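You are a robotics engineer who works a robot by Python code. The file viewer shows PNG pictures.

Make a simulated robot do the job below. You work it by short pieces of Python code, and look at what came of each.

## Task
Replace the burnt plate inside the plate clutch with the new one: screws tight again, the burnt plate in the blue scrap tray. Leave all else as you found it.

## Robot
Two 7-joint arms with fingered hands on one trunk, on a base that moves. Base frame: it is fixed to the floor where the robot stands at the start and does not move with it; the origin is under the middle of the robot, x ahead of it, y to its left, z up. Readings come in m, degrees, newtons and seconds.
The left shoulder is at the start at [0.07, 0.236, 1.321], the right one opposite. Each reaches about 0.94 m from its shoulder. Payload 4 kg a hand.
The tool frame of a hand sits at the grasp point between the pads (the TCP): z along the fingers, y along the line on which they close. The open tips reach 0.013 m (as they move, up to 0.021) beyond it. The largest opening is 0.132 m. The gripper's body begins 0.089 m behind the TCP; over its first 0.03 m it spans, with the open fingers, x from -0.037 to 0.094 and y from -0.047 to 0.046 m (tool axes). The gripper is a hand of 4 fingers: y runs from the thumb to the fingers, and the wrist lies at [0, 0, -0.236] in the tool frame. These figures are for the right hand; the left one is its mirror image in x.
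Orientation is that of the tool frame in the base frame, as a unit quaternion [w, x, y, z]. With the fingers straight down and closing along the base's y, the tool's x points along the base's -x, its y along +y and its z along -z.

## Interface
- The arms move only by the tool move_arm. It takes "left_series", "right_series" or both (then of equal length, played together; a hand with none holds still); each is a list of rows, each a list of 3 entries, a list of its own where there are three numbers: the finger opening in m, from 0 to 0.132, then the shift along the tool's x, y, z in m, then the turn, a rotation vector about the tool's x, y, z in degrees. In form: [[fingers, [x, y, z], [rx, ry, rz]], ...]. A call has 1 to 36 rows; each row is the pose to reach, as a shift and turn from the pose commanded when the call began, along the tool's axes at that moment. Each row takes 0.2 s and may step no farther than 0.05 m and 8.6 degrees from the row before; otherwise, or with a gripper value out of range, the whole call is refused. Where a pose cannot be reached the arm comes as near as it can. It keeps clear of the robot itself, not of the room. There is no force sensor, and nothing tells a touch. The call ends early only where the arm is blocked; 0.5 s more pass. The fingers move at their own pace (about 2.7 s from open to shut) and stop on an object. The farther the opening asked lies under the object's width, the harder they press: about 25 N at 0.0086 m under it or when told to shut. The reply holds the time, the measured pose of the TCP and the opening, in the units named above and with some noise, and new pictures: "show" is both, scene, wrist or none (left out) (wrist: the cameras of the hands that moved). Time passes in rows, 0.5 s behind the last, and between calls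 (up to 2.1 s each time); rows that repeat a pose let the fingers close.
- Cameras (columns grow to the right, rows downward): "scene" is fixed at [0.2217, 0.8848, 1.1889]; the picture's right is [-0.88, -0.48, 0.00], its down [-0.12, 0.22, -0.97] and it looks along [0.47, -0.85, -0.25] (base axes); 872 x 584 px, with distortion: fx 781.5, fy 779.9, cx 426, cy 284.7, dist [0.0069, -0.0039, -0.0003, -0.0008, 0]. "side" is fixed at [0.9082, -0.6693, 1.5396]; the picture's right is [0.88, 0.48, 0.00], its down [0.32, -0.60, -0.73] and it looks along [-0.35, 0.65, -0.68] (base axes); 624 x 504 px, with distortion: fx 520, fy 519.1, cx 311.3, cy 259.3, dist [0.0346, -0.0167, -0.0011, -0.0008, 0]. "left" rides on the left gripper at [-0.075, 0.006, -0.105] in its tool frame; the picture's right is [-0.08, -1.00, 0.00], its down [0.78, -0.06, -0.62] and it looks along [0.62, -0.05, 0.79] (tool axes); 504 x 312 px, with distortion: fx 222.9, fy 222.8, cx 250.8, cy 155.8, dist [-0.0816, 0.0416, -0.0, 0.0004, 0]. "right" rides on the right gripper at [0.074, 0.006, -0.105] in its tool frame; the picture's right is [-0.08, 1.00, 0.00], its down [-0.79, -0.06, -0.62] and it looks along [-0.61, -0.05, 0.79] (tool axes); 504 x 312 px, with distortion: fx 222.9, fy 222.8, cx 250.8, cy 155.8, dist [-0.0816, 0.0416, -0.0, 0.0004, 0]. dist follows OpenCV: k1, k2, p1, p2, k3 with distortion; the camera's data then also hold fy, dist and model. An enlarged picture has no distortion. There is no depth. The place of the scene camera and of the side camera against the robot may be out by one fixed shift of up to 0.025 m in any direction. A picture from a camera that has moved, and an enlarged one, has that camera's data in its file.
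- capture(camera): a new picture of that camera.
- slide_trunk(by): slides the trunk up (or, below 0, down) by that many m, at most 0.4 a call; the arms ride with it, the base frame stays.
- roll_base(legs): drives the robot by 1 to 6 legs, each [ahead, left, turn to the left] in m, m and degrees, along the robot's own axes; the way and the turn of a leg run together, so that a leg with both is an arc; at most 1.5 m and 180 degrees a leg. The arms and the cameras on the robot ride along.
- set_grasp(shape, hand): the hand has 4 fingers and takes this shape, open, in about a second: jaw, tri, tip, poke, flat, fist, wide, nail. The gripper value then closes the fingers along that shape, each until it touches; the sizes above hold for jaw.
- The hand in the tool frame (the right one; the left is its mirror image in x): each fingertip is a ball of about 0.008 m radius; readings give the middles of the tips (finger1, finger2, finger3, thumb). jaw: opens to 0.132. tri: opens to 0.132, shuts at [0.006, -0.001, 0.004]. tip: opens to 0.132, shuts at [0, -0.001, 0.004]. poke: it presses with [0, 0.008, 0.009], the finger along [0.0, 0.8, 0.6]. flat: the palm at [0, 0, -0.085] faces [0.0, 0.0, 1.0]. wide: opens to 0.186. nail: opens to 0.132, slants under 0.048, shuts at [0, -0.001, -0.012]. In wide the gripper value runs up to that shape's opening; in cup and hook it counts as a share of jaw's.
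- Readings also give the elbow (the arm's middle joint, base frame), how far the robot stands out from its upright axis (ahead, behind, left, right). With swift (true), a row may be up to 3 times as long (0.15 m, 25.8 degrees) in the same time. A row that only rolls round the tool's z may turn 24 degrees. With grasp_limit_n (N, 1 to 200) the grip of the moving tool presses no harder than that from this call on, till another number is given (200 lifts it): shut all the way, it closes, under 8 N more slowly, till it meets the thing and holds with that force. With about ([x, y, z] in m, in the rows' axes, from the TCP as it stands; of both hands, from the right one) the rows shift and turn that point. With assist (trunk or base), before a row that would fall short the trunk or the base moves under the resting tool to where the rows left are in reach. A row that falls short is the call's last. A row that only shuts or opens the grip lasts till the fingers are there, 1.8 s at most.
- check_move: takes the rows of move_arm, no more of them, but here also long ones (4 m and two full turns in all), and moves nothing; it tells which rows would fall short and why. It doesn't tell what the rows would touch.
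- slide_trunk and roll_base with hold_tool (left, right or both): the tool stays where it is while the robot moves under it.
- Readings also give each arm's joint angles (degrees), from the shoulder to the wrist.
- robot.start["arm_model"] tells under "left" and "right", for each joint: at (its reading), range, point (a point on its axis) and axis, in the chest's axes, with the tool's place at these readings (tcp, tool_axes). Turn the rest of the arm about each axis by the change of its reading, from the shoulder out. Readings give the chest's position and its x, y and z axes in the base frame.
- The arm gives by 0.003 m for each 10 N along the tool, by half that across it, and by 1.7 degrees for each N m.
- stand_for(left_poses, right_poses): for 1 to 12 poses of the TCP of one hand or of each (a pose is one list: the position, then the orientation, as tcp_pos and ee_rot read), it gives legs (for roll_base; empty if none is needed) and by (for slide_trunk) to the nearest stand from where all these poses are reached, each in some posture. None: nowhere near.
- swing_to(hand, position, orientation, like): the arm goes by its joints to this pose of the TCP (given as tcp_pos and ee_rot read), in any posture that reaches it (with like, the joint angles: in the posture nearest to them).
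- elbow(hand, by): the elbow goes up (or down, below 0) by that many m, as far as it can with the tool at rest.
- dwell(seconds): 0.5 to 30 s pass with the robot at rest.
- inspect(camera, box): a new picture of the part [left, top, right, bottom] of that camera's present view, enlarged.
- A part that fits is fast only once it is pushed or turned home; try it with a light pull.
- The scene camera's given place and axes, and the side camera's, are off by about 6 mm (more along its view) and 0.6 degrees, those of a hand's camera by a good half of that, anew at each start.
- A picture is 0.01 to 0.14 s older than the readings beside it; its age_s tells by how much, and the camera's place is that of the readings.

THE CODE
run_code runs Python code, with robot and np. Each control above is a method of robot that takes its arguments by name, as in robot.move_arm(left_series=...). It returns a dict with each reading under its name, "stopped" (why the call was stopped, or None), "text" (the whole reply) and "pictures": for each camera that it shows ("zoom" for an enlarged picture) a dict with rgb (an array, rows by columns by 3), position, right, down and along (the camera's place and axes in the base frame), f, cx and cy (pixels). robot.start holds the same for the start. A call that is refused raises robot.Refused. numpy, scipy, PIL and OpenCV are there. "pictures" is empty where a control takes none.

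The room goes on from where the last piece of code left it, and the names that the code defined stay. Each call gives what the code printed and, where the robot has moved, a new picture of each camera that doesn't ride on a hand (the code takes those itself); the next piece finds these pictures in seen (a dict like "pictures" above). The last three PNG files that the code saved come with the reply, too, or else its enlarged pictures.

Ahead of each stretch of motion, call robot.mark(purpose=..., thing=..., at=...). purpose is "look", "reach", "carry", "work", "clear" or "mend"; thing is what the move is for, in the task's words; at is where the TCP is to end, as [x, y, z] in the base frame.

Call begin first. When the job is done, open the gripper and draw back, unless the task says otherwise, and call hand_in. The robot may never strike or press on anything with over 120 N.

Request:
begin()

```text
The code runs in /workdir/runs/start0.
time_s: 0.0
left_tcp_pos: [0.5946, 0.2288, 1.1632]
left_ee_rot: [0.0, 0.0, 1.0, 0.0]
left_finger_gap: 0.1316
left_shape: jaw
left_fingertips: [[-0.0227, 0.0737, 0.0047], [-0.0002, 0.074, 0.0048], [0.0229, 0.0743, 0.005], [0.0, -0.0759, 0.004]]
left_joint angles: [123.2, 29.4, -117.9, 82.8, -83.7, 29.4, -132.0]
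left_elbow: [0.3426, 0.3812, 1.4833]
right_tcp_pos: [0.5036, -0.3095, 1.1734]
right_ee_rot: [0.0, 0.0, 1.0, 0.0]
right_finger_gap: 0.1318
right_shape: jaw
right_fingertips: [[0.0227, 0.0736, 0.0053], [0.0002, 0.0749, 0.0053], [-0.0232, 0.0731, 0.0047], [0.0002, -0.0753, 0.0038]]
right_joint angles: [-29.2, 143.5, 30.4, 108.6, -61.5, 37.7, 56.7]
right_elbow: [0.238, -0.4292, 1.5593]
trunk travel left (down, up): [-0.8, 0.14]
robot x, y, heading: [-0.0011, -0.0012, 0.1]
stands out: [0.695, 0.288, 0.465, 0.513]
chest position: [0.0068, 0.0003, 1.32]
chest axes: [[1.0, 0.0, -0.0037], [0.0, 1.0, 0.0003], [0.0037, -0.0003, 1.0]]
at 0 s; pictures: scene, side
```

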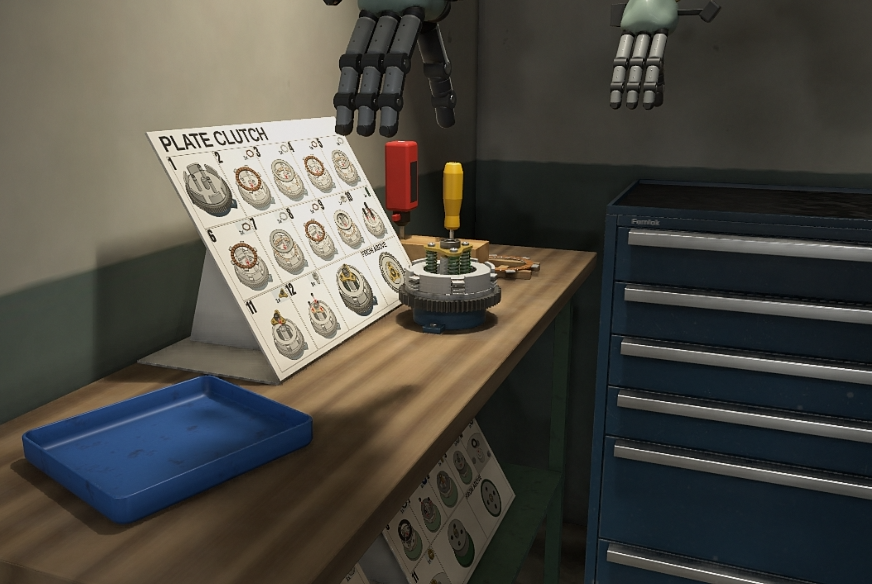

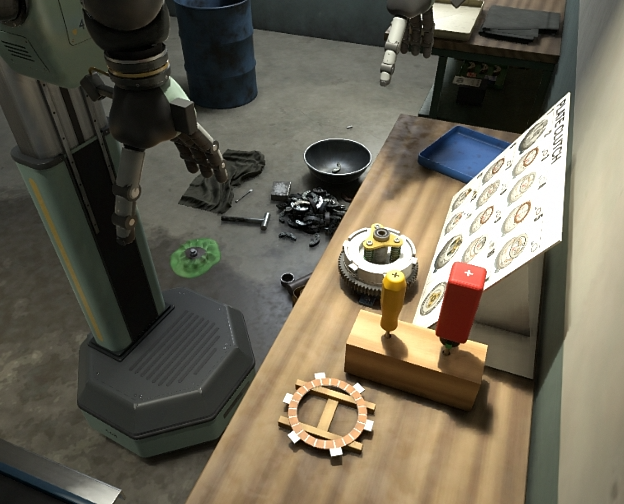

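```python
from PIL import Image
import json
print(robot.start.keys())
print(robot.start['arm_model'])
def save(p,name,scale=1):
    im=Image.fromarray(p['rgb'])
    if scale!=1: im=im.resize((int(im.width*scale),int(im.height*scale)),Image.LANCZOS)
    im.save(name)
r=robot.inspect(camera='scene',box=[140,110,420,390]); print({k:v for k,v in r['pictures']['zoom'].items() if k!='rgb'}, r['pictures']['zoom']['rgb'].shape); save(r['pictures']['zoom'],'a.png')
r=robot.inspect(camera='scene',box=[380,210,550,340]); save(r['pictures']['zoom'],'b.png')
r=robot.inspect(camera='side',box=[320,205,440,315]); save(r['pictures']['zoom'],'c.png')
```

```text
dict_keys(['stopped', 'text', 'time_s', 'left_tcp_pos', 'left_ee_rot', 'left_finger_gap', 'left_shape', 'left_fingertips', 'left_joint angles', 'left_elbow', 'right_tcp_pos', 'right_ee_rot', 'right_finger_gap', 'right_shape', 'right_fingertips', 'right_joint angles', 'right_elbow', 'trunk travel left (down, up)', 'robot x, y, heading', 'stands out', 'chest position', 'chest axes', 'pictures', 'arm_model'])
{'left': {'at': [123.18, 29.4, -117.9, 82.8, -83.73, 29.37, -132.04], 'range': [[-66.0, 170.0], [-23.0, 147.0], [-147.0, 147.0], [2.0, 144.0], [-84.0, 84.0], [-115.0, 115.0], [-172.0, 172.0]], 'point': [[0.0651, 0.1626, 0.0005], [0.0651, 0.2359, 0.0005], [0.1409, 0.287, 0.0504], [0.3372, 0.3823, 0.1622], [0.5553, 0.2038, 0.1524], [0.5843, 0.2296, 0.0842], [0.5847, 0.2295, 0.0292]], 'axis': [[0.0, -1.0, 0.0003], [-0.5504, 0.0002, 0.8349], [-0.7274, -0.491, -0.4794], [0.2946, 0.4075, -0.8644], [-0.644, -0.5837, -0.4946], [-0.6696, 0.7427, -0.0045], [-0.0066, 0.0002, 1.0]], 'slides': [False, False, False, False, False, False, False], 'tcp': [0.5858, 0.2295, -0.1522], 'tool_axes': [[-1.0, 0.0001, -0.0066], [0.0001, 1.0, -0.0002],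 [0.0066, -0.0002, -1.0]]}, 'right': {'at': [-29.24, 143.5, 30.36, 108.62, -61.53, 37.74, 56.72], 'range': [[-66.0, 170.0], [-23.0, 147.0], [-147.0, 147.0], [2.0, 144.0], [-84.0, 84.0], [-115.0, 115.0], [-172.0, 172.0]], 'point': [[0.0651, -0.1619, 0.0006], [0.0651, -0.2352, 0.0006], [0.1058, -0.2971, 0.0738], [0.2289, -0.429, 0.2399], [0.4537, -0.2815, 0.1549], [0.4942, -0.3079, 0.0931], [0.4946, -0.3079, 0.0381]], 'axis': [[0.0, -1.0, 0.0003], [-0.8744, 0.0001, 0.4853], [0.3901, -0.5946, 0.703], [-0.1928, 0.6938, 0.6938], [0.6571, -0.4338, 0.6164], [0.5487, 0.836, 0.0035], [0.0065, -0.0001, -1.0]], 'slides': [False, False, False, False, False, False, False], 'tcp': [0.4958, -0.3079, -0.1432], 'tool_axes': [[-1.0, 0.0, -0.0065], [0.0, 1.0, -0.0001], [0.0065, -0.0001, -1.0]]}}
{'position': array([0.2217, 0.8848, 1.1889]), 'right': array([-0.8752, -0.4838,  0.    ]), 'down': array([-0.1226,  0.2217, -0.9674]), 'along': array([ 0.468 , -0.8466, -0.2534]), 'f': 1625.8, 'cx': 739.1, 'cy': 363.8, 'age_s': 0.06} (583, 872, 3)
at 0 s; pictures: a.png, b.png, c.png
```

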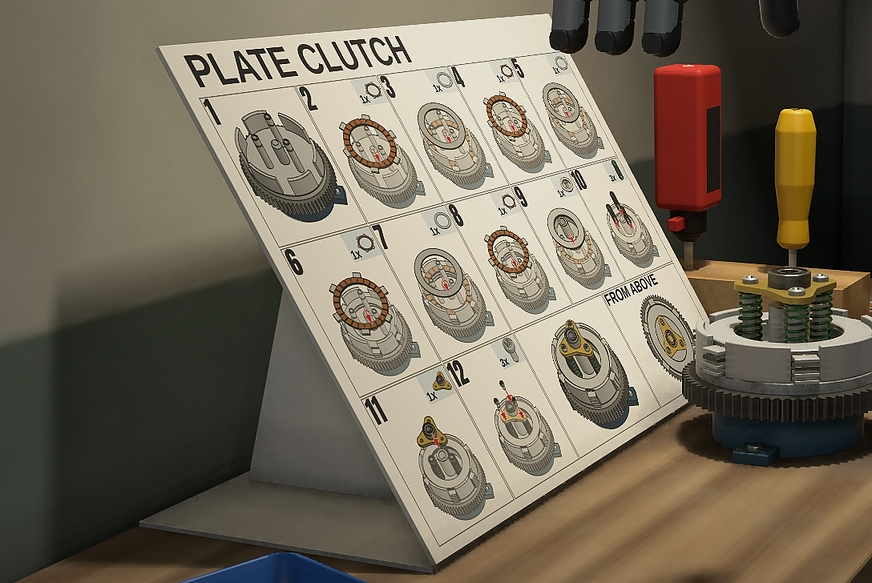

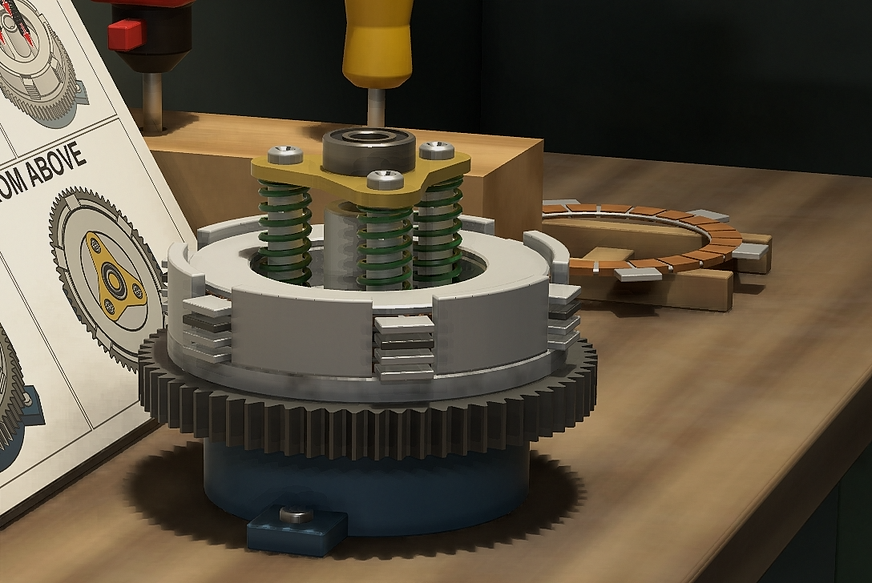

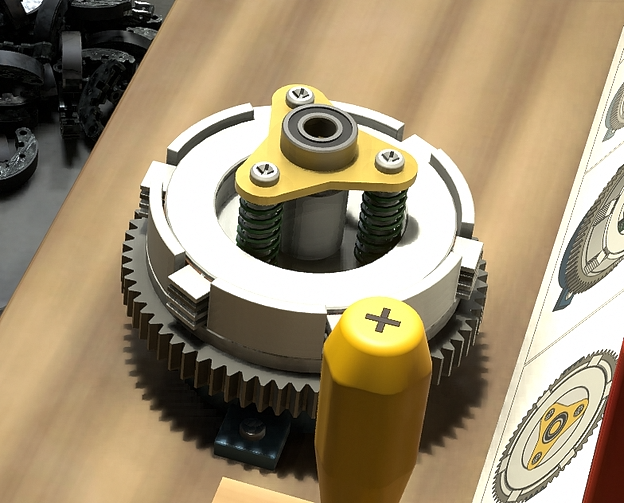

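```python
def zoom(cam,box,name=None,scale=1):
    r=robot.inspect(camera=cam,box=[int(b) for b in box]); p=r['pictures']['zoom']
    if name: save(p,name,scale)
    return p
zoom('scene',[160,140,290,235],'a.png',1.4);zoom('scene',[260,130,390,225],'b.png',1.4);zoom('scene',[200,205,340,300],'c.png',1.4)
```

```text
at 0 s; pictures: a.png, b.png, c.png
```

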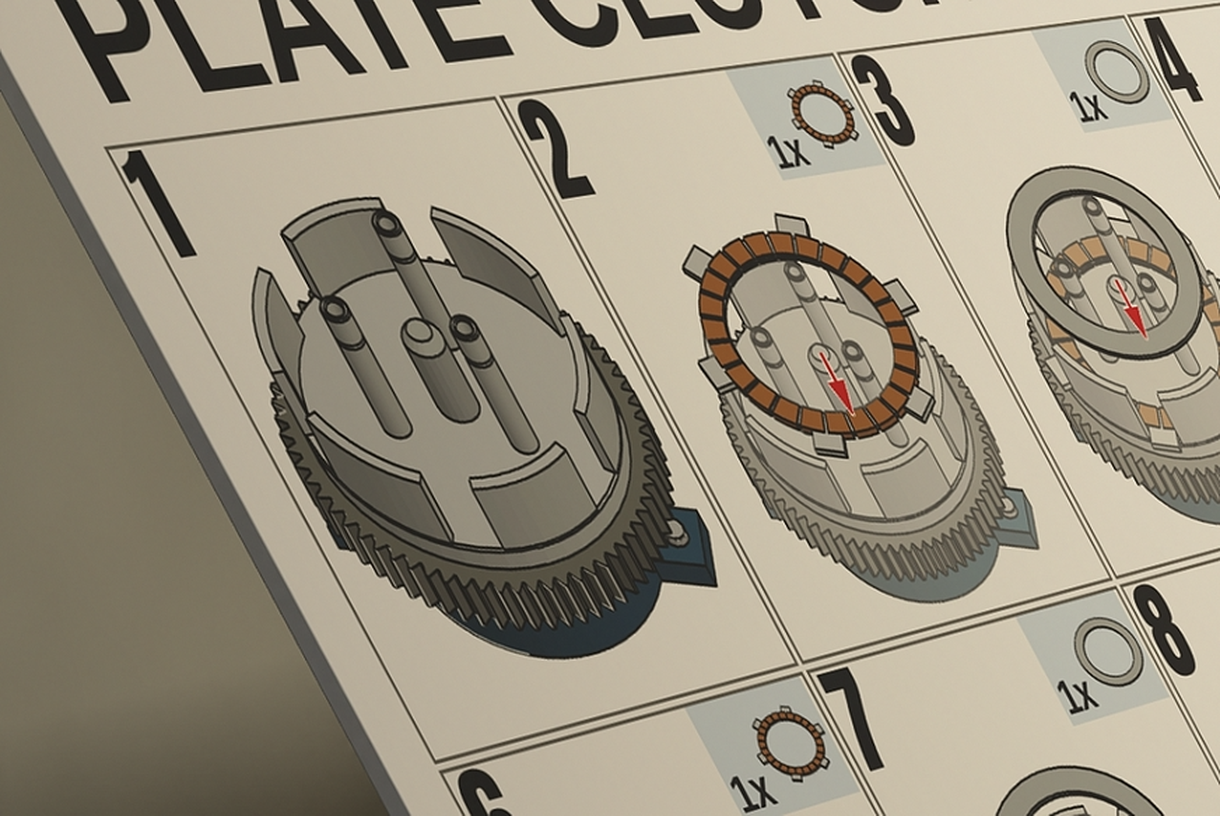

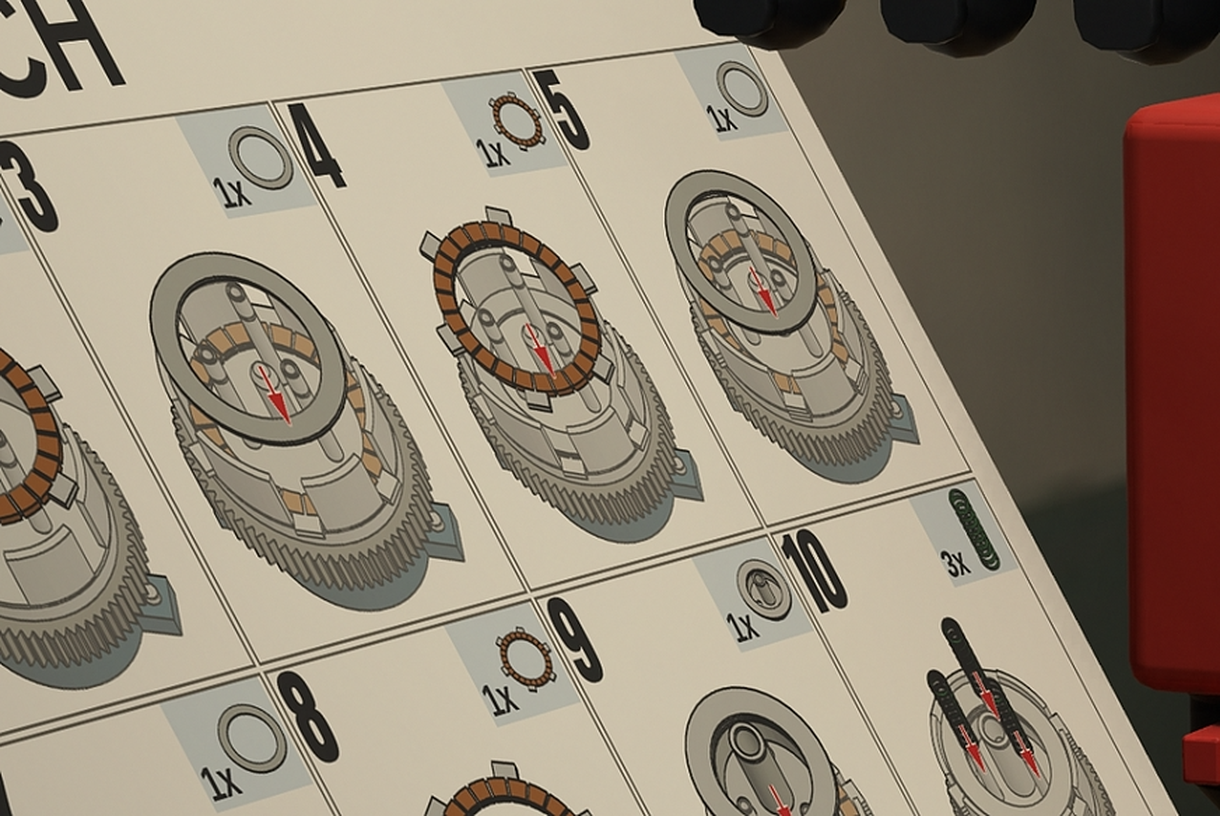

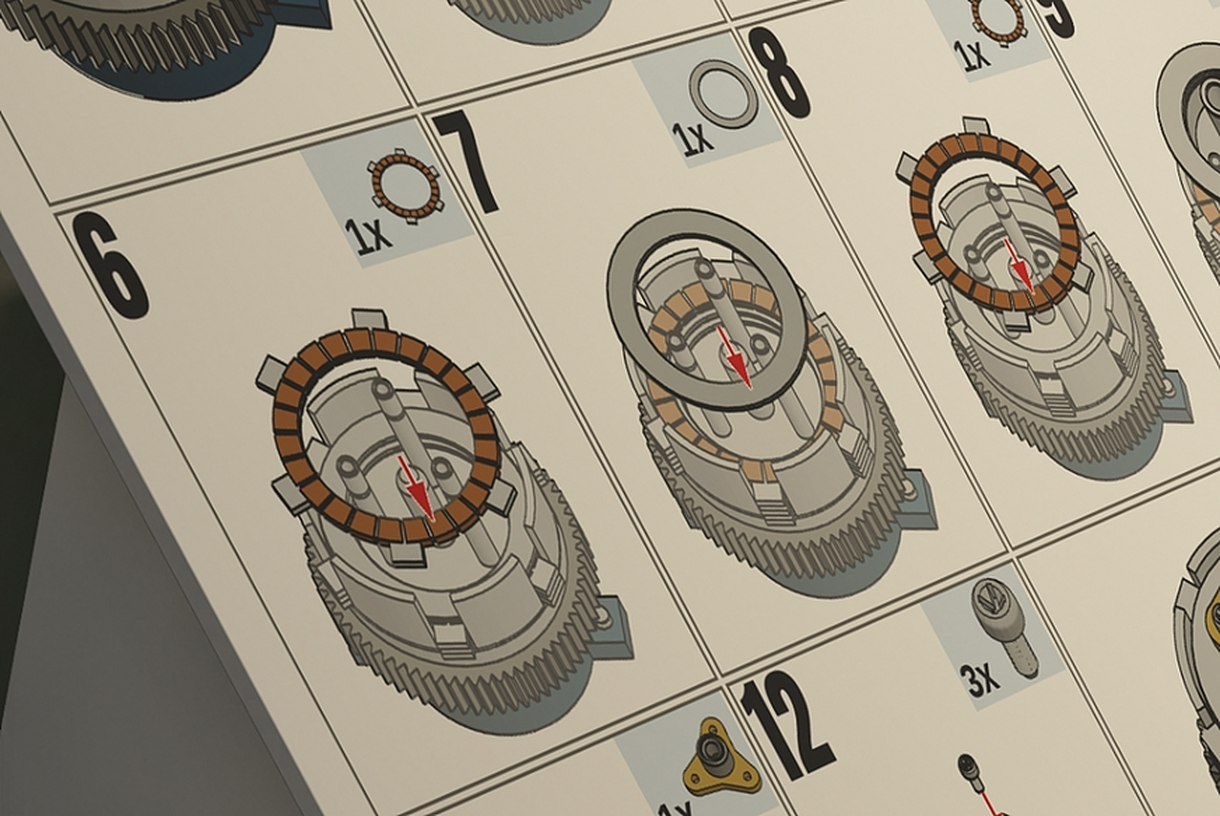

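```python
zoom('scene',[290,185,410,265],'a.png',1.4);zoom('scene',[240,275,370,370],'b.png',1.4);zoom('scene',[320,235,430,325],'c.png',1.4)
```

```text
at 0 s; pictures: a.png, b.png, c.png
```

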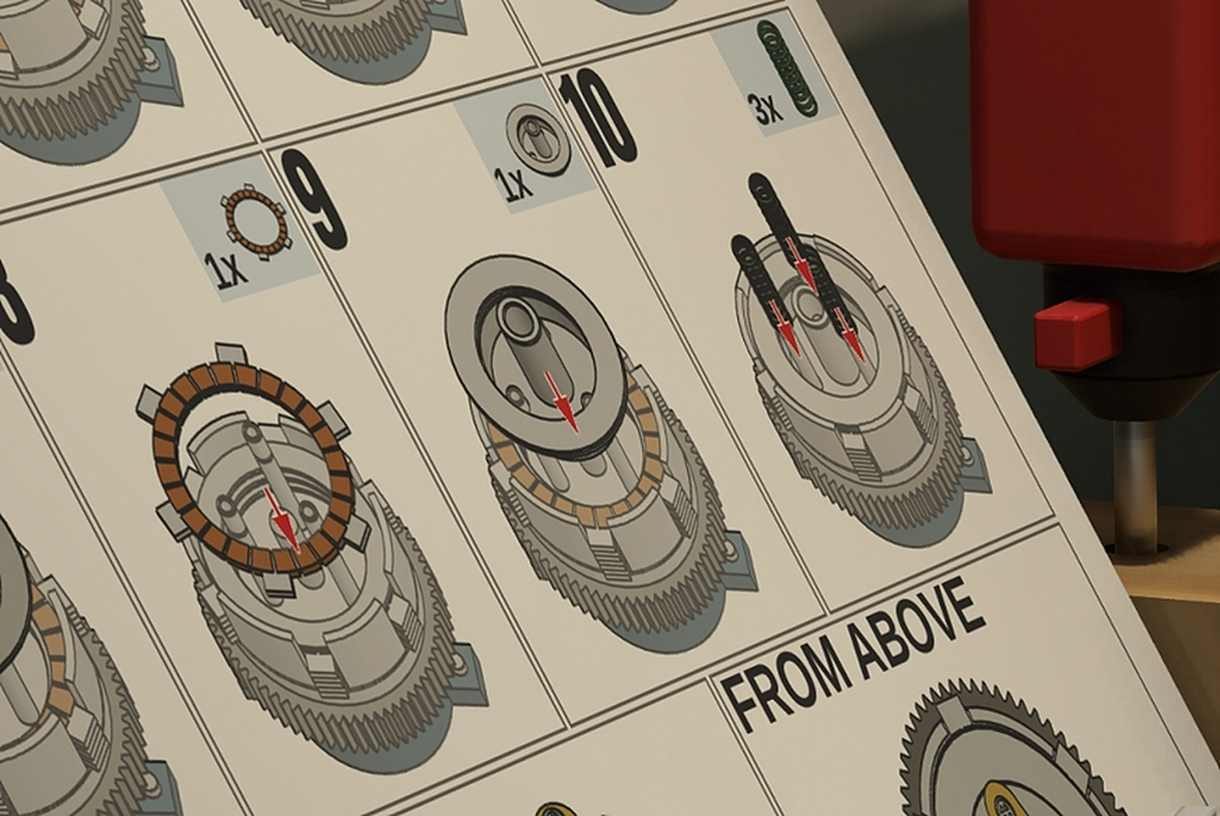

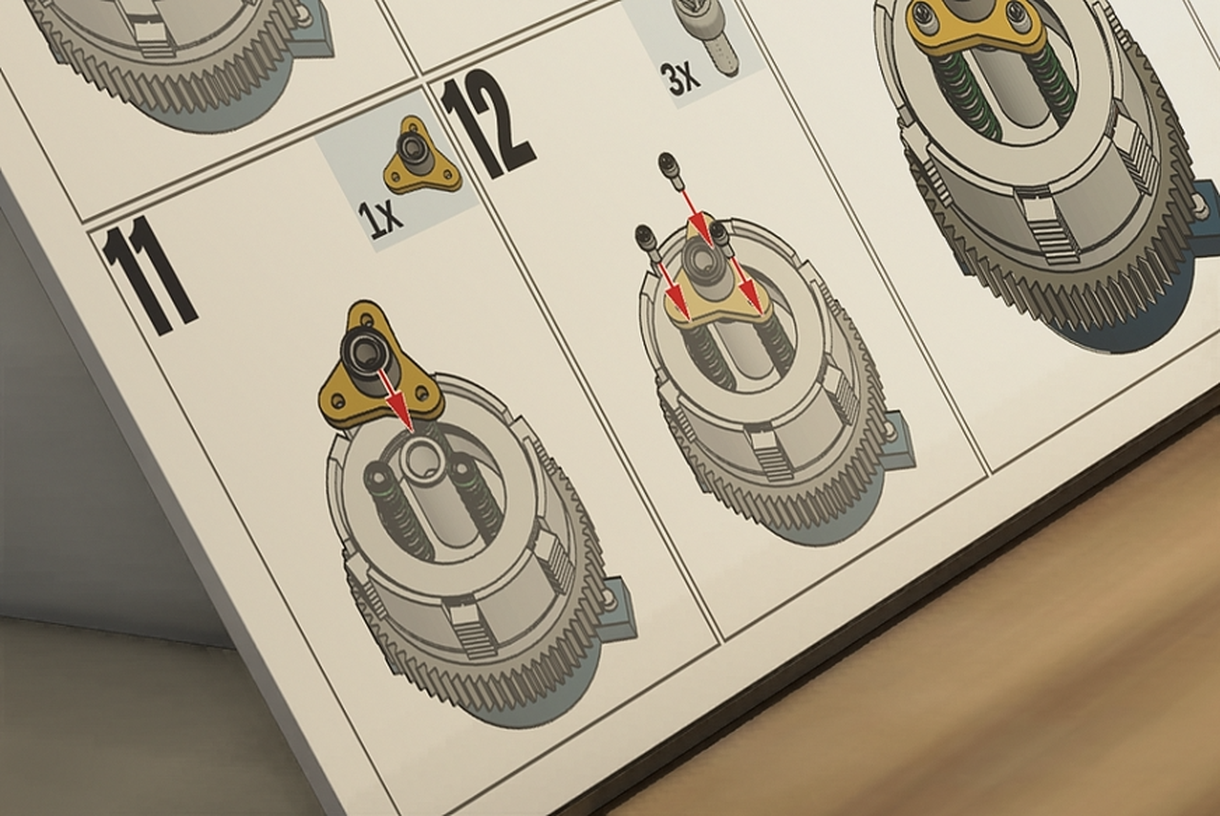

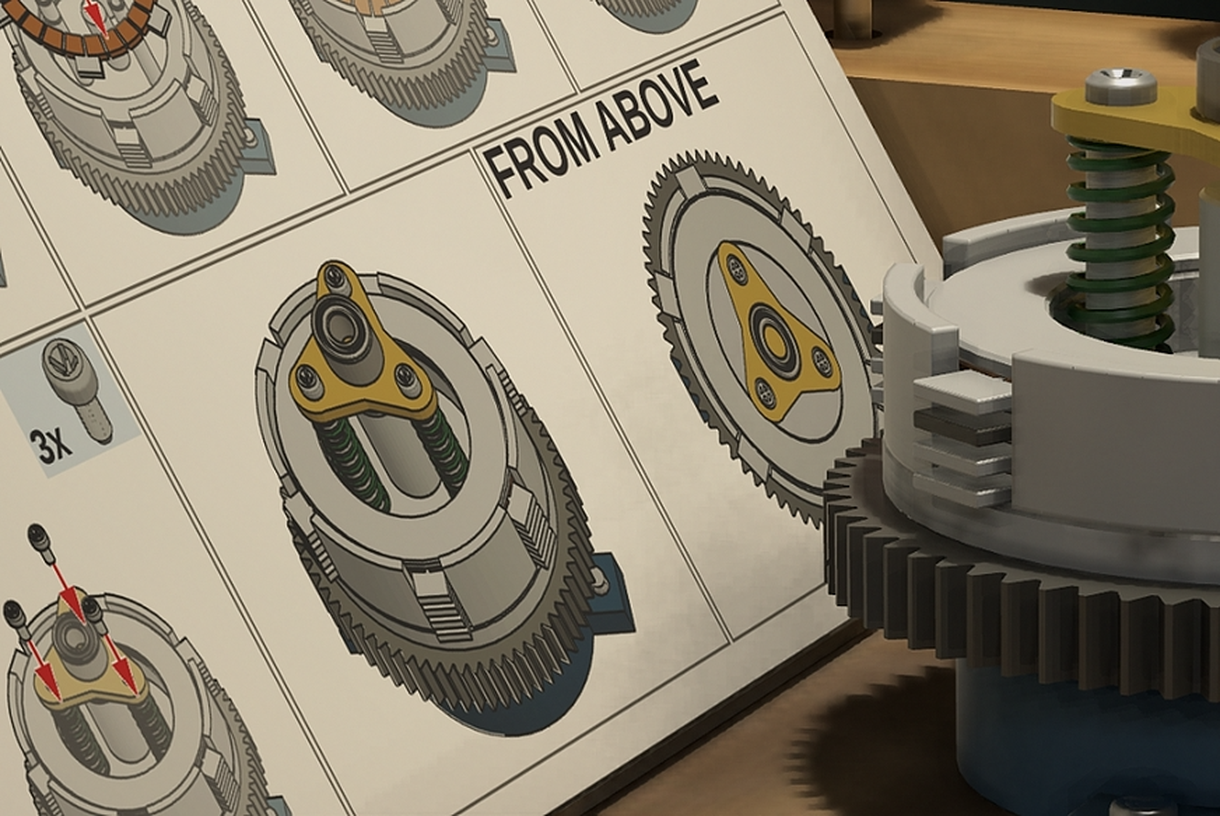

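```python
zoom('side',[335,250,505,410],'a.png',1.6);zoom('side',[270,362,390,465],'b.png',1.6);zoom('scene',[370,130,500,260],'c.png',1.4)
```

```text
at 0 s; pictures: a.png, b.png, c.png
```

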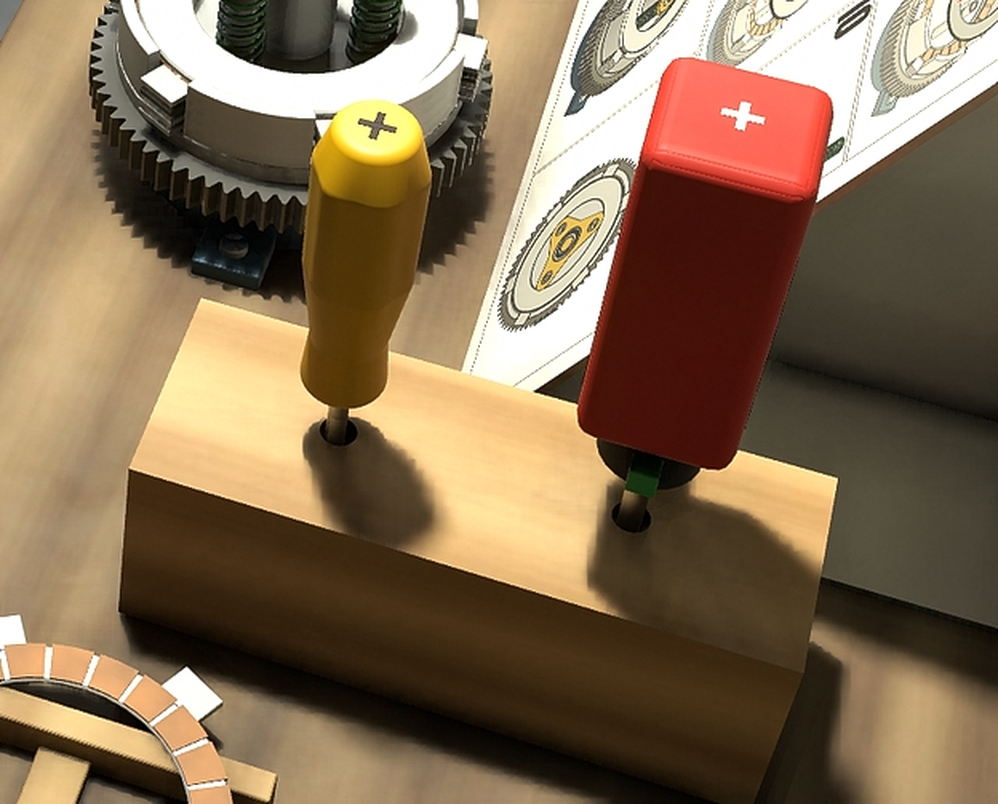

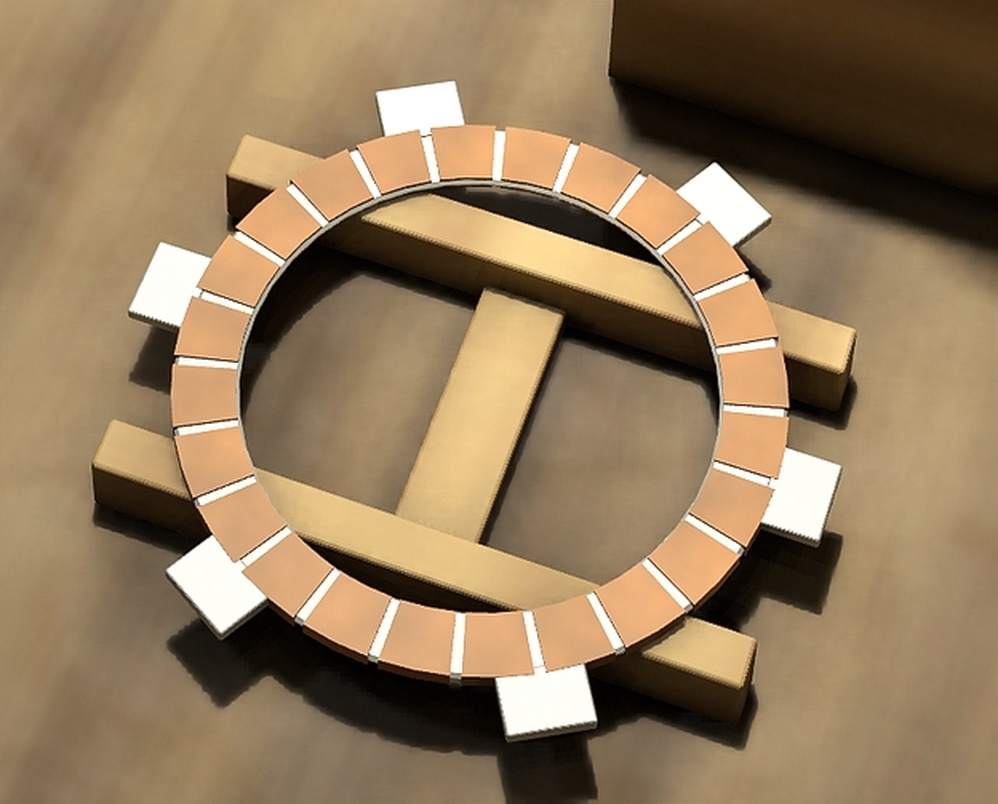

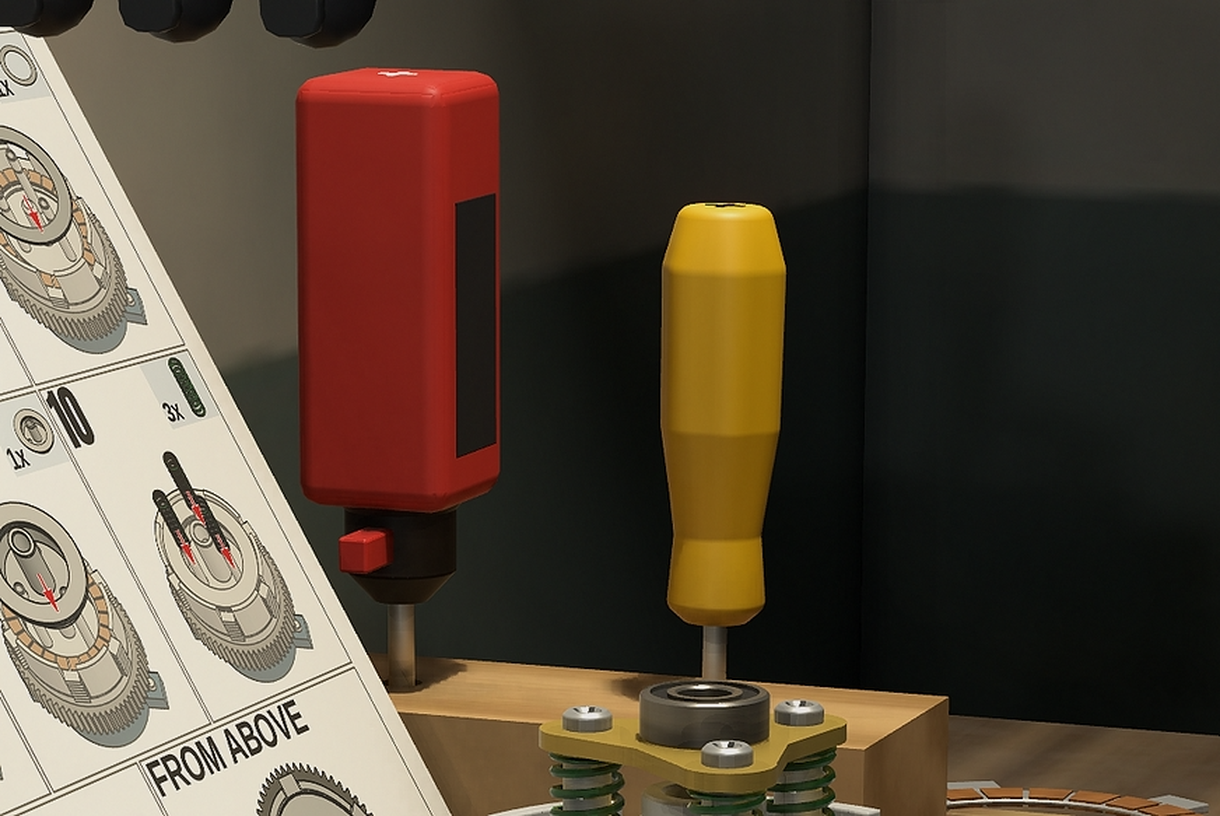

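```python
pl=robot.capture(camera='left')['pictures']['left']; pr=robot.capture(camera='right')['pictures']['right']
save(pl,'a.png',2); save(pr,'b.png',2)
print({k:v for k,v in pl.items() if k!='rgb'});print({k:v for k,v in pr.items() if k!='rgb'})
zoom('scene',[330,410,540,584],'c.png')
print({k:v for k,v in robot.start['pictures']['scene'].items() if k!='rgb'})
print({k:v for k,v in robot.start['pictures']['side'].items() if k!='rgb'})
```

```text
{'position': array([0.6701, 0.2349, 1.2666]), 'right': array([ 7.800e-02, -9.969e-01, -9.000e-04]), 'down': array([-0.7842, -0.0619,  0.6175]), 'along': array([-0.6157, -0.0475, -0.7865]), 'f': 222.9, 'cx': 250.8, 'cy': 155.8, 'fy': 222.8, 'dist': array([-0.0816,  0.0416, -0.    ,  0.0004,  0.    ]), 'model': 'radial', 'age_s': 0.037}
{'position': array([ 0.4316, -0.3031,  1.2778]), 'right': array([7.820e-02, 9.969e-01, 6.000e-04]), 'down': array([ 0.7842, -0.0619,  0.6173]), 'along': array([ 0.6155, -0.0478, -0.7867]), 'f': 222.9, 'cx': 250.8, 'cy': 155.8, 'fy': 222.8, 'dist': array([-0.0816,  0.0416, -0.    ,  0.0004,  0.    ]), 'model': 'radial', 'age_s': 0.053}
{'position': array([0.2217, 0.8848, 1.1889]), 'right': array([-0.8752, -0.4838,  0.    ]), 'down': array([-0.1226,  0.2217, -0.9674]), 'along': array([ 0.468 , -0.8466, -0.2534]), 'f': 781.5, 'cx': 426.0, 'cy': 284.7, 'fy': 779.9, 'dist': array([ 0.0069, -0.0039, -0.0003, -0.0008,  0.    ]), 'model': 'radial', 'age_s': 0.06}
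{'position': array([ 0.9082, -0.6693,  1.5396]), 'right': array([0.8786, 0.4776, 0.    ]), 'down': array([ 0.3239, -0.5958, -0.7349]), 'along': array([-0.351 ,  0.6457, -0.6781]), 'f': 520.0, 'cx': 311.3, 'cy': 259.3, 'fy': 519.1, 'dist': array([ 0.0346, -0.0167, -0.0011, -0.0008,  0.    ]), 'model': 'radial', 'age_s': 0.095}
at 0 s; pictures: a.png, b.png, c.png
```

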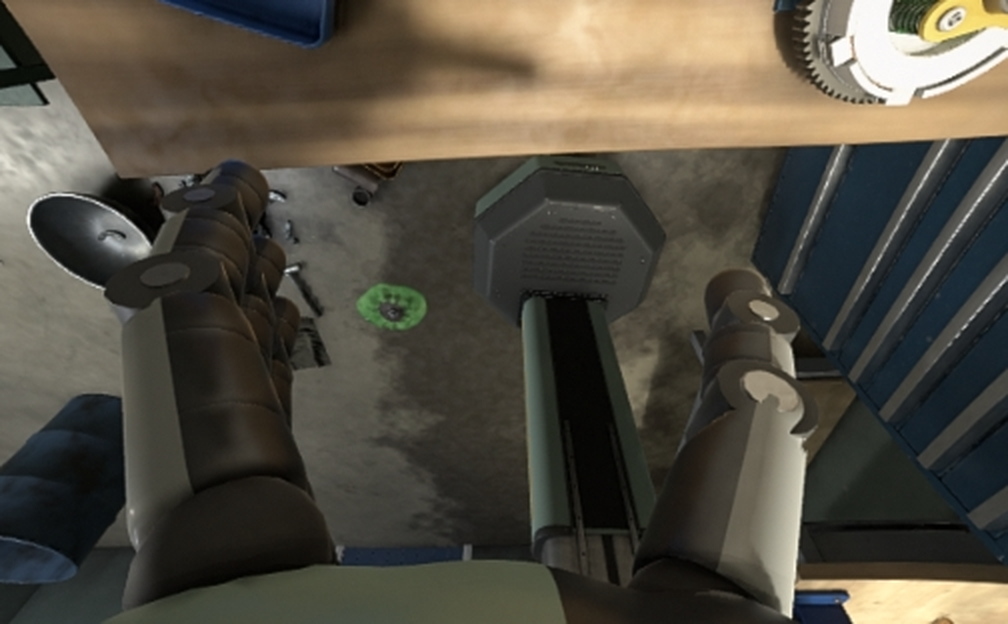

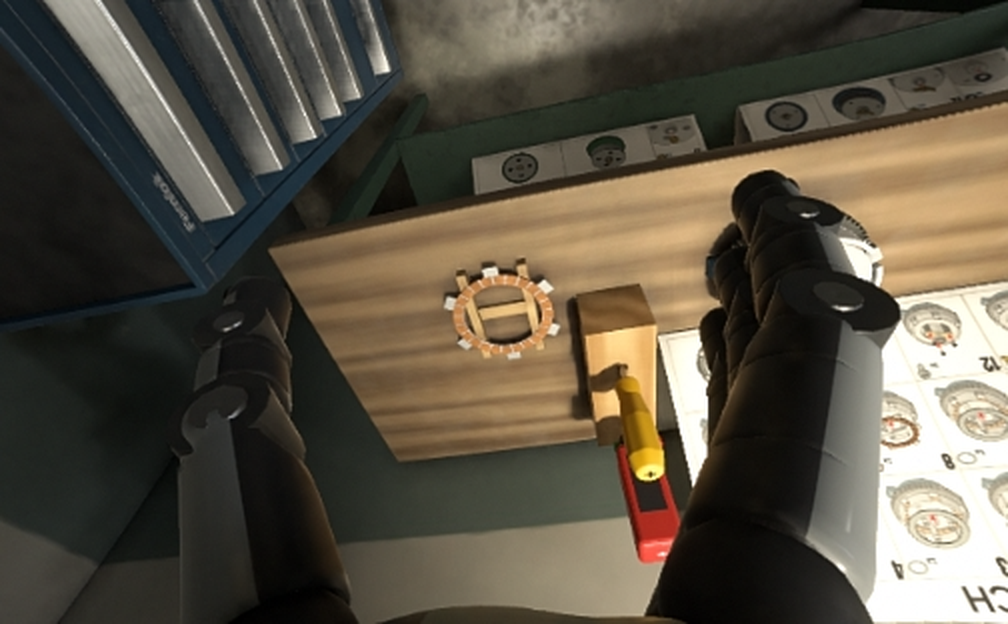

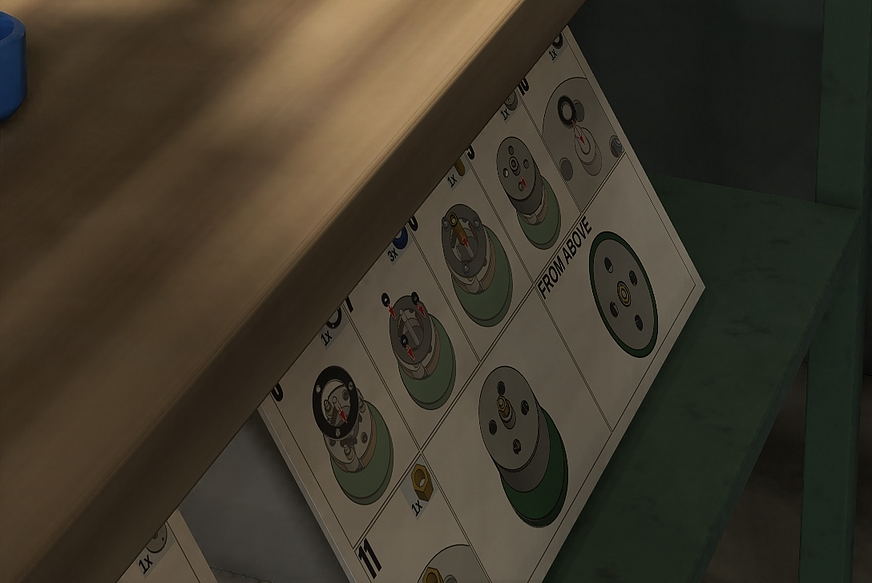

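```python
import cv2
from scipy.spatial.transform import Rotation as Rot
from scipy.optimize import least_squares
from PIL import ImageDraw
np.set_printoptions(precision=4,suppress=True,linewidth=160)
def ray(p,u,v):
    if 'dist' in p:
        K=np.array([[p['f'],0,p['cx']],[0,p['fy'],p['cy']],[0,0,1]])
        x,y=cv2.undistortPoints(np.array([[[u,v]]],float),K,np.array(p['dist'],float))[0,0]
    else: x,y=(u-p['cx'])/p['f'],(v-p['cy'])/p['f']
    d=np.array(p['along'])+x*np.array(p['right'])+y*np.array(p['down'])
    return np.array(p['position'],float),d/np.linalg.norm(d)
def proj(p,P):
    P=np.atleast_2d(P)-p['position']
    z=P@p['along'];x=P@p['right']/z;y=P@p['down']/z
    if 'dist' in p:
        k1,k2,p1,p2,k3=p['dist'];r2=x*x+y*y;s=1+k1*r2+k2*r2*r2+k3*r2**3
        x,y=x*s+2*p1*x*y+p2*(r2+2*x*x),y*s+p1*(r2+2*y*y)+2*p2*x*y
        return np.c_[p['cx']+p['f']*x,p['cy']+p['fy']*y]
    return np.c_[p['cx']+p['f']*x,p['cy']+p['f']*y]
def tri(*obs):
    A=np.zeros((3,3));b=np.zeros(3);rs=[ray(*o) for o in obs]
    for o,d in rs:
        M=np.eye(3)-np.outer(d,d);A+=M;b+=M@o
    X=np.linalg.solve(A,b)
    return X,[float(np.linalg.norm(np.cross(X-o,d))) for o,d in rs]
def onz(p,u,v,z):
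    o,d=ray(p,u,v);return o+d*(z-o[2])/d[2]
def crop(p,box,name,s=3,grid=20):
    im=Image.fromarray(p['rgb']).crop(box);im=im.resize((im.width*s,im.height*s),Image.BICUBIC);d=ImageDraw.Draw(im)
    for x in range((box[0]//grid+1)*grid,box[2],grid):
        X=(x-box[0]+.5)*s;d.line([X,0,X,8],fill=(0,255,255));d.text((X+2,8),str(x),fill=(0,255,255))
    for y in range((box[1]//grid+1)*grid,box[3],grid):
        Y=(y-box[1]+.5)*s;d.line([0,Y,8,Y],fill=(0,255,255));d.text((10,Y-5),str(y),fill=(0,255,255))
    im.save(name)
Z={}
Z['sc_cl']=zoom('scene',[378,228,523,325],'a.png')
Z['sd_cl']=zoom('side',[328,215,432,299],'b.png')
Z['r_0']=zoom('right',[200,110,380,290],'c.png')
for k in Z: print(k,Z[k]['f'],Z[k]['cx'],Z[k]['cy'],Z[k]['rgb'].shape)
```

```text
sc_cl 4692.0 288.7 341.0 (583, 872, 3)
sd_cl 3110.5 -98.6 265.2 (503, 624, 3)
r_0 373.6 183.3 78.7 (313, 504, 3)
at 0 s; pictures: a.png, b.png, c.png
```

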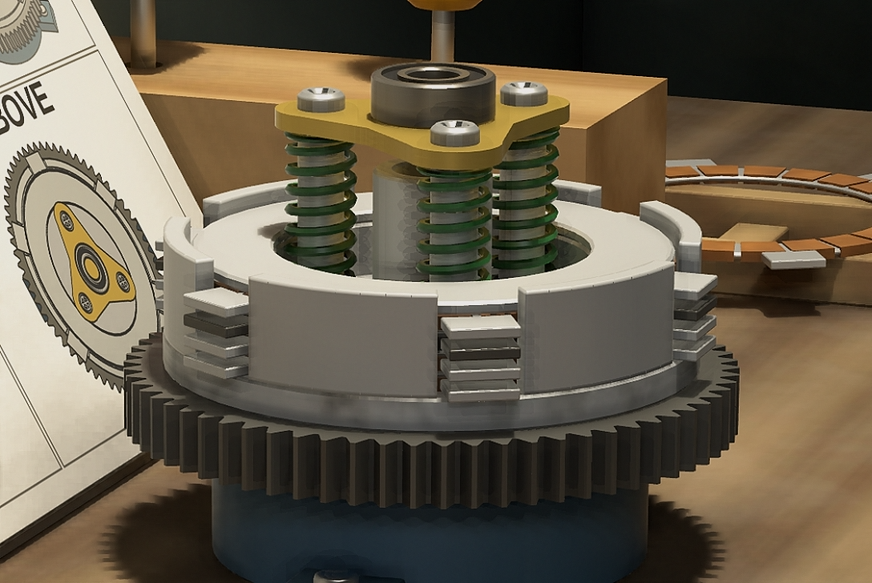

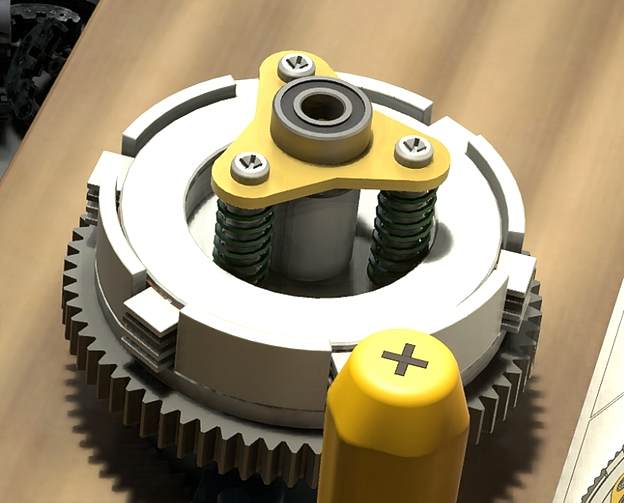

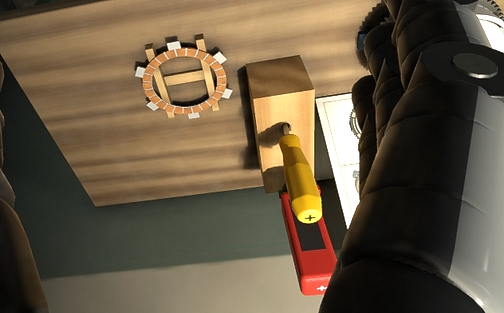

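```python
a,b=Z['sc_cl'],Z['sd_cl']
for n,(u,v) in {'sA':((321,93),(414,146)),'sB':((455,126),(296,63)),'sC':((524,87),(250,162)),'brg':((433,73),(322,105))}.items():
    print(n,tri((a,*u),(b,*v)))
Z['sc_dr']=zoom('scene',[350,135,520,250],'a.png')
Z['sd_dr']=zoom('side',[355,255,495,368],'b.png')
Z['sc_np']=zoom('scene',[440,225,585,322],'c.png')
Z['sd_np']=zoom('side',[275,368,385,460])
```

```text
sA (array([ 0.7171, -0.0226,  0.9761]), [0.0018653300655081793, 0.0018653300655082441])
sB (array([ 0.6739, -0.0044,  0.9762]), [0.0016649938223777193, 0.001664993822377598])
sC (array([ 0.6798, -0.0503,  0.976 ]), [0.001666633474287942, 0.0016666334742878603])
brg (array([ 0.6903, -0.0257,  0.9826]), [0.001679127998766769, 0.0016791279987666175])
at 0 s; pictures: a.png, b.png, c.png
```

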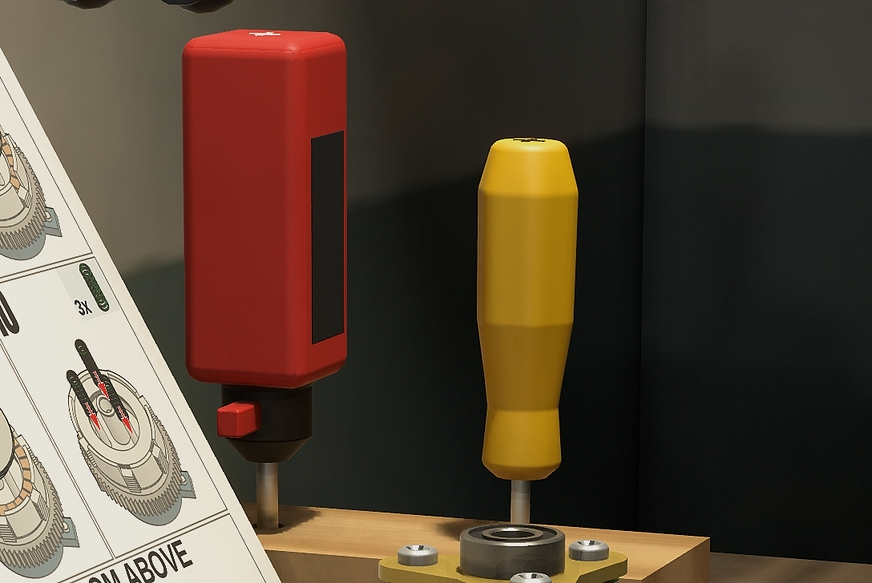

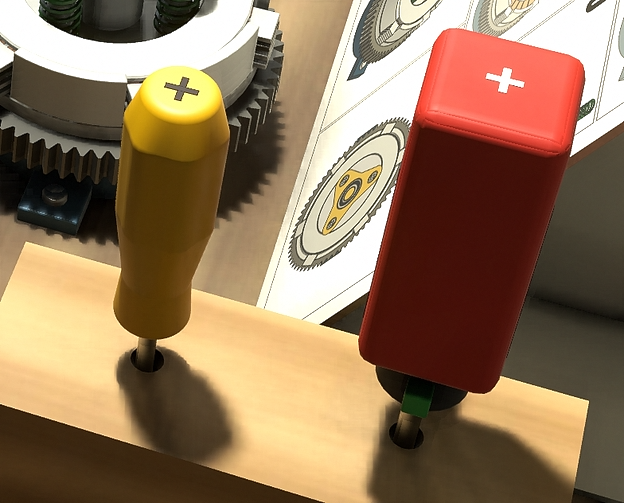

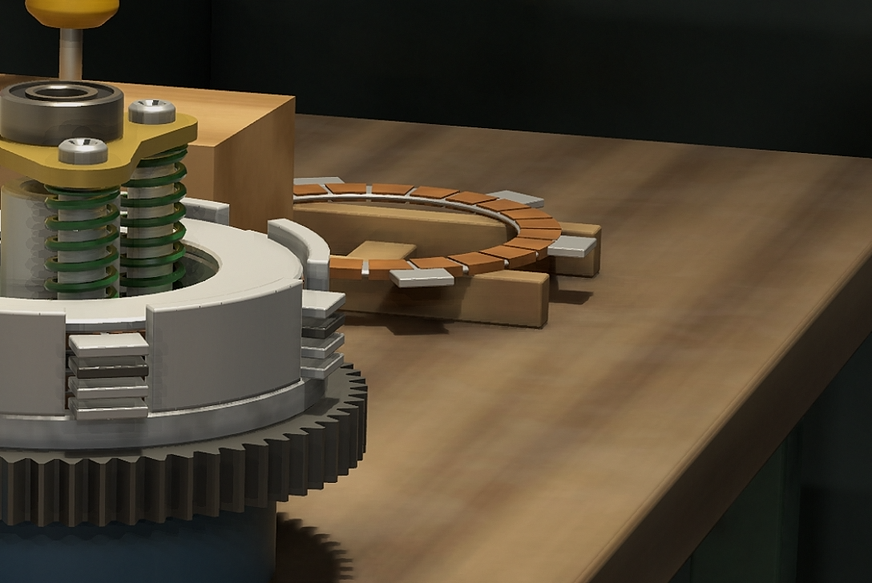

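```python
def q2R(q): return Rot.from_quat([q[1],q[2],q[3],q[0]]).as_matrix()
def R2q(R):
    q=Rot.from_matrix(R).as_quat();return [q[3],q[0],q[1],q[2]]
S=robot.start
def tips(S,h): return np.array(S[h+'_tcp_pos'])+np.array(S[h+'_fingertips'])@q2R(S[h+'_ee_rot']).T
def overlay(p,pts,name,s=1,rad=None,lines=None,box=None):
    im=Image.fromarray(p['rgb']);ox=oy=0
    if box: im=im.crop(box);ox,oy=box[:2]
    im=im.resize((int(im.width*s),int(im.height*s)),Image.BICUBIC);d=ImageDraw.Draw(im)
    T=lambda uv:((uv[0]-ox+.5)*s,(uv[1]-oy+.5)*s)
    for P in pts:
        u,v=T(proj(p,P)[0]);r=2 if rad is None else rad*p['f']*s/((P-p['position'])@p['along'])
        d.ellipse([u-r,v-r,u+r,v+r],outline=(0,255,0))
    for L in (lines or []):
        d.line([T(x) for x in proj(p,L)],fill=(255,0,255))
    im.save(name)
a=Z['sc_lh']=zoom('scene',[320,50,470,150]);overlay(a,tips(S,'left'),'a.png',rad=.008)
a=Z['sc_rh']=zoom('scene',[570,30,715,127]);overlay(a,tips(S,'right'),'b.png',rad=.008)
a=Z['sd_rh']=zoom('side',[100,130,250,250]);overlay(a,tips(S,'right'),'c.png',rad=.008,s=1.4)
a,b=Z['sc_dr'],Z['sd_dr']
print(tri((a,265,34),(b,504,80)),tri((a,529,139),(b,181,89)),tri((a,267,526),(b,406,434)))
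c=Z['r_0']
print(tri((a,529,139),(c,310,217)),tri((b,181,89),(c,310,217)))
```

```text
(array([ 0.857 , -0.1801,  1.0968]), [0.0023227681278054756, 0.0023227681278054912]) (array([ 0.7722, -0.1946,  1.0668]), [0.0017647159870550096, 0.0017647159870550011]) (array([ 0.8582, -0.1814,  0.9414]), [0.0019656975170734238, 0.001965697517073274])
(array([ 0.7767, -0.2042,  1.068 ]), [0.002868748488040074, 0.0028687484880401573]) (array([ 0.7756, -0.2031,  1.0735]), [0.0020295267479799413, 0.0020295267479799118])
at 0 s; pictures: a.png, b.png, c.png
```

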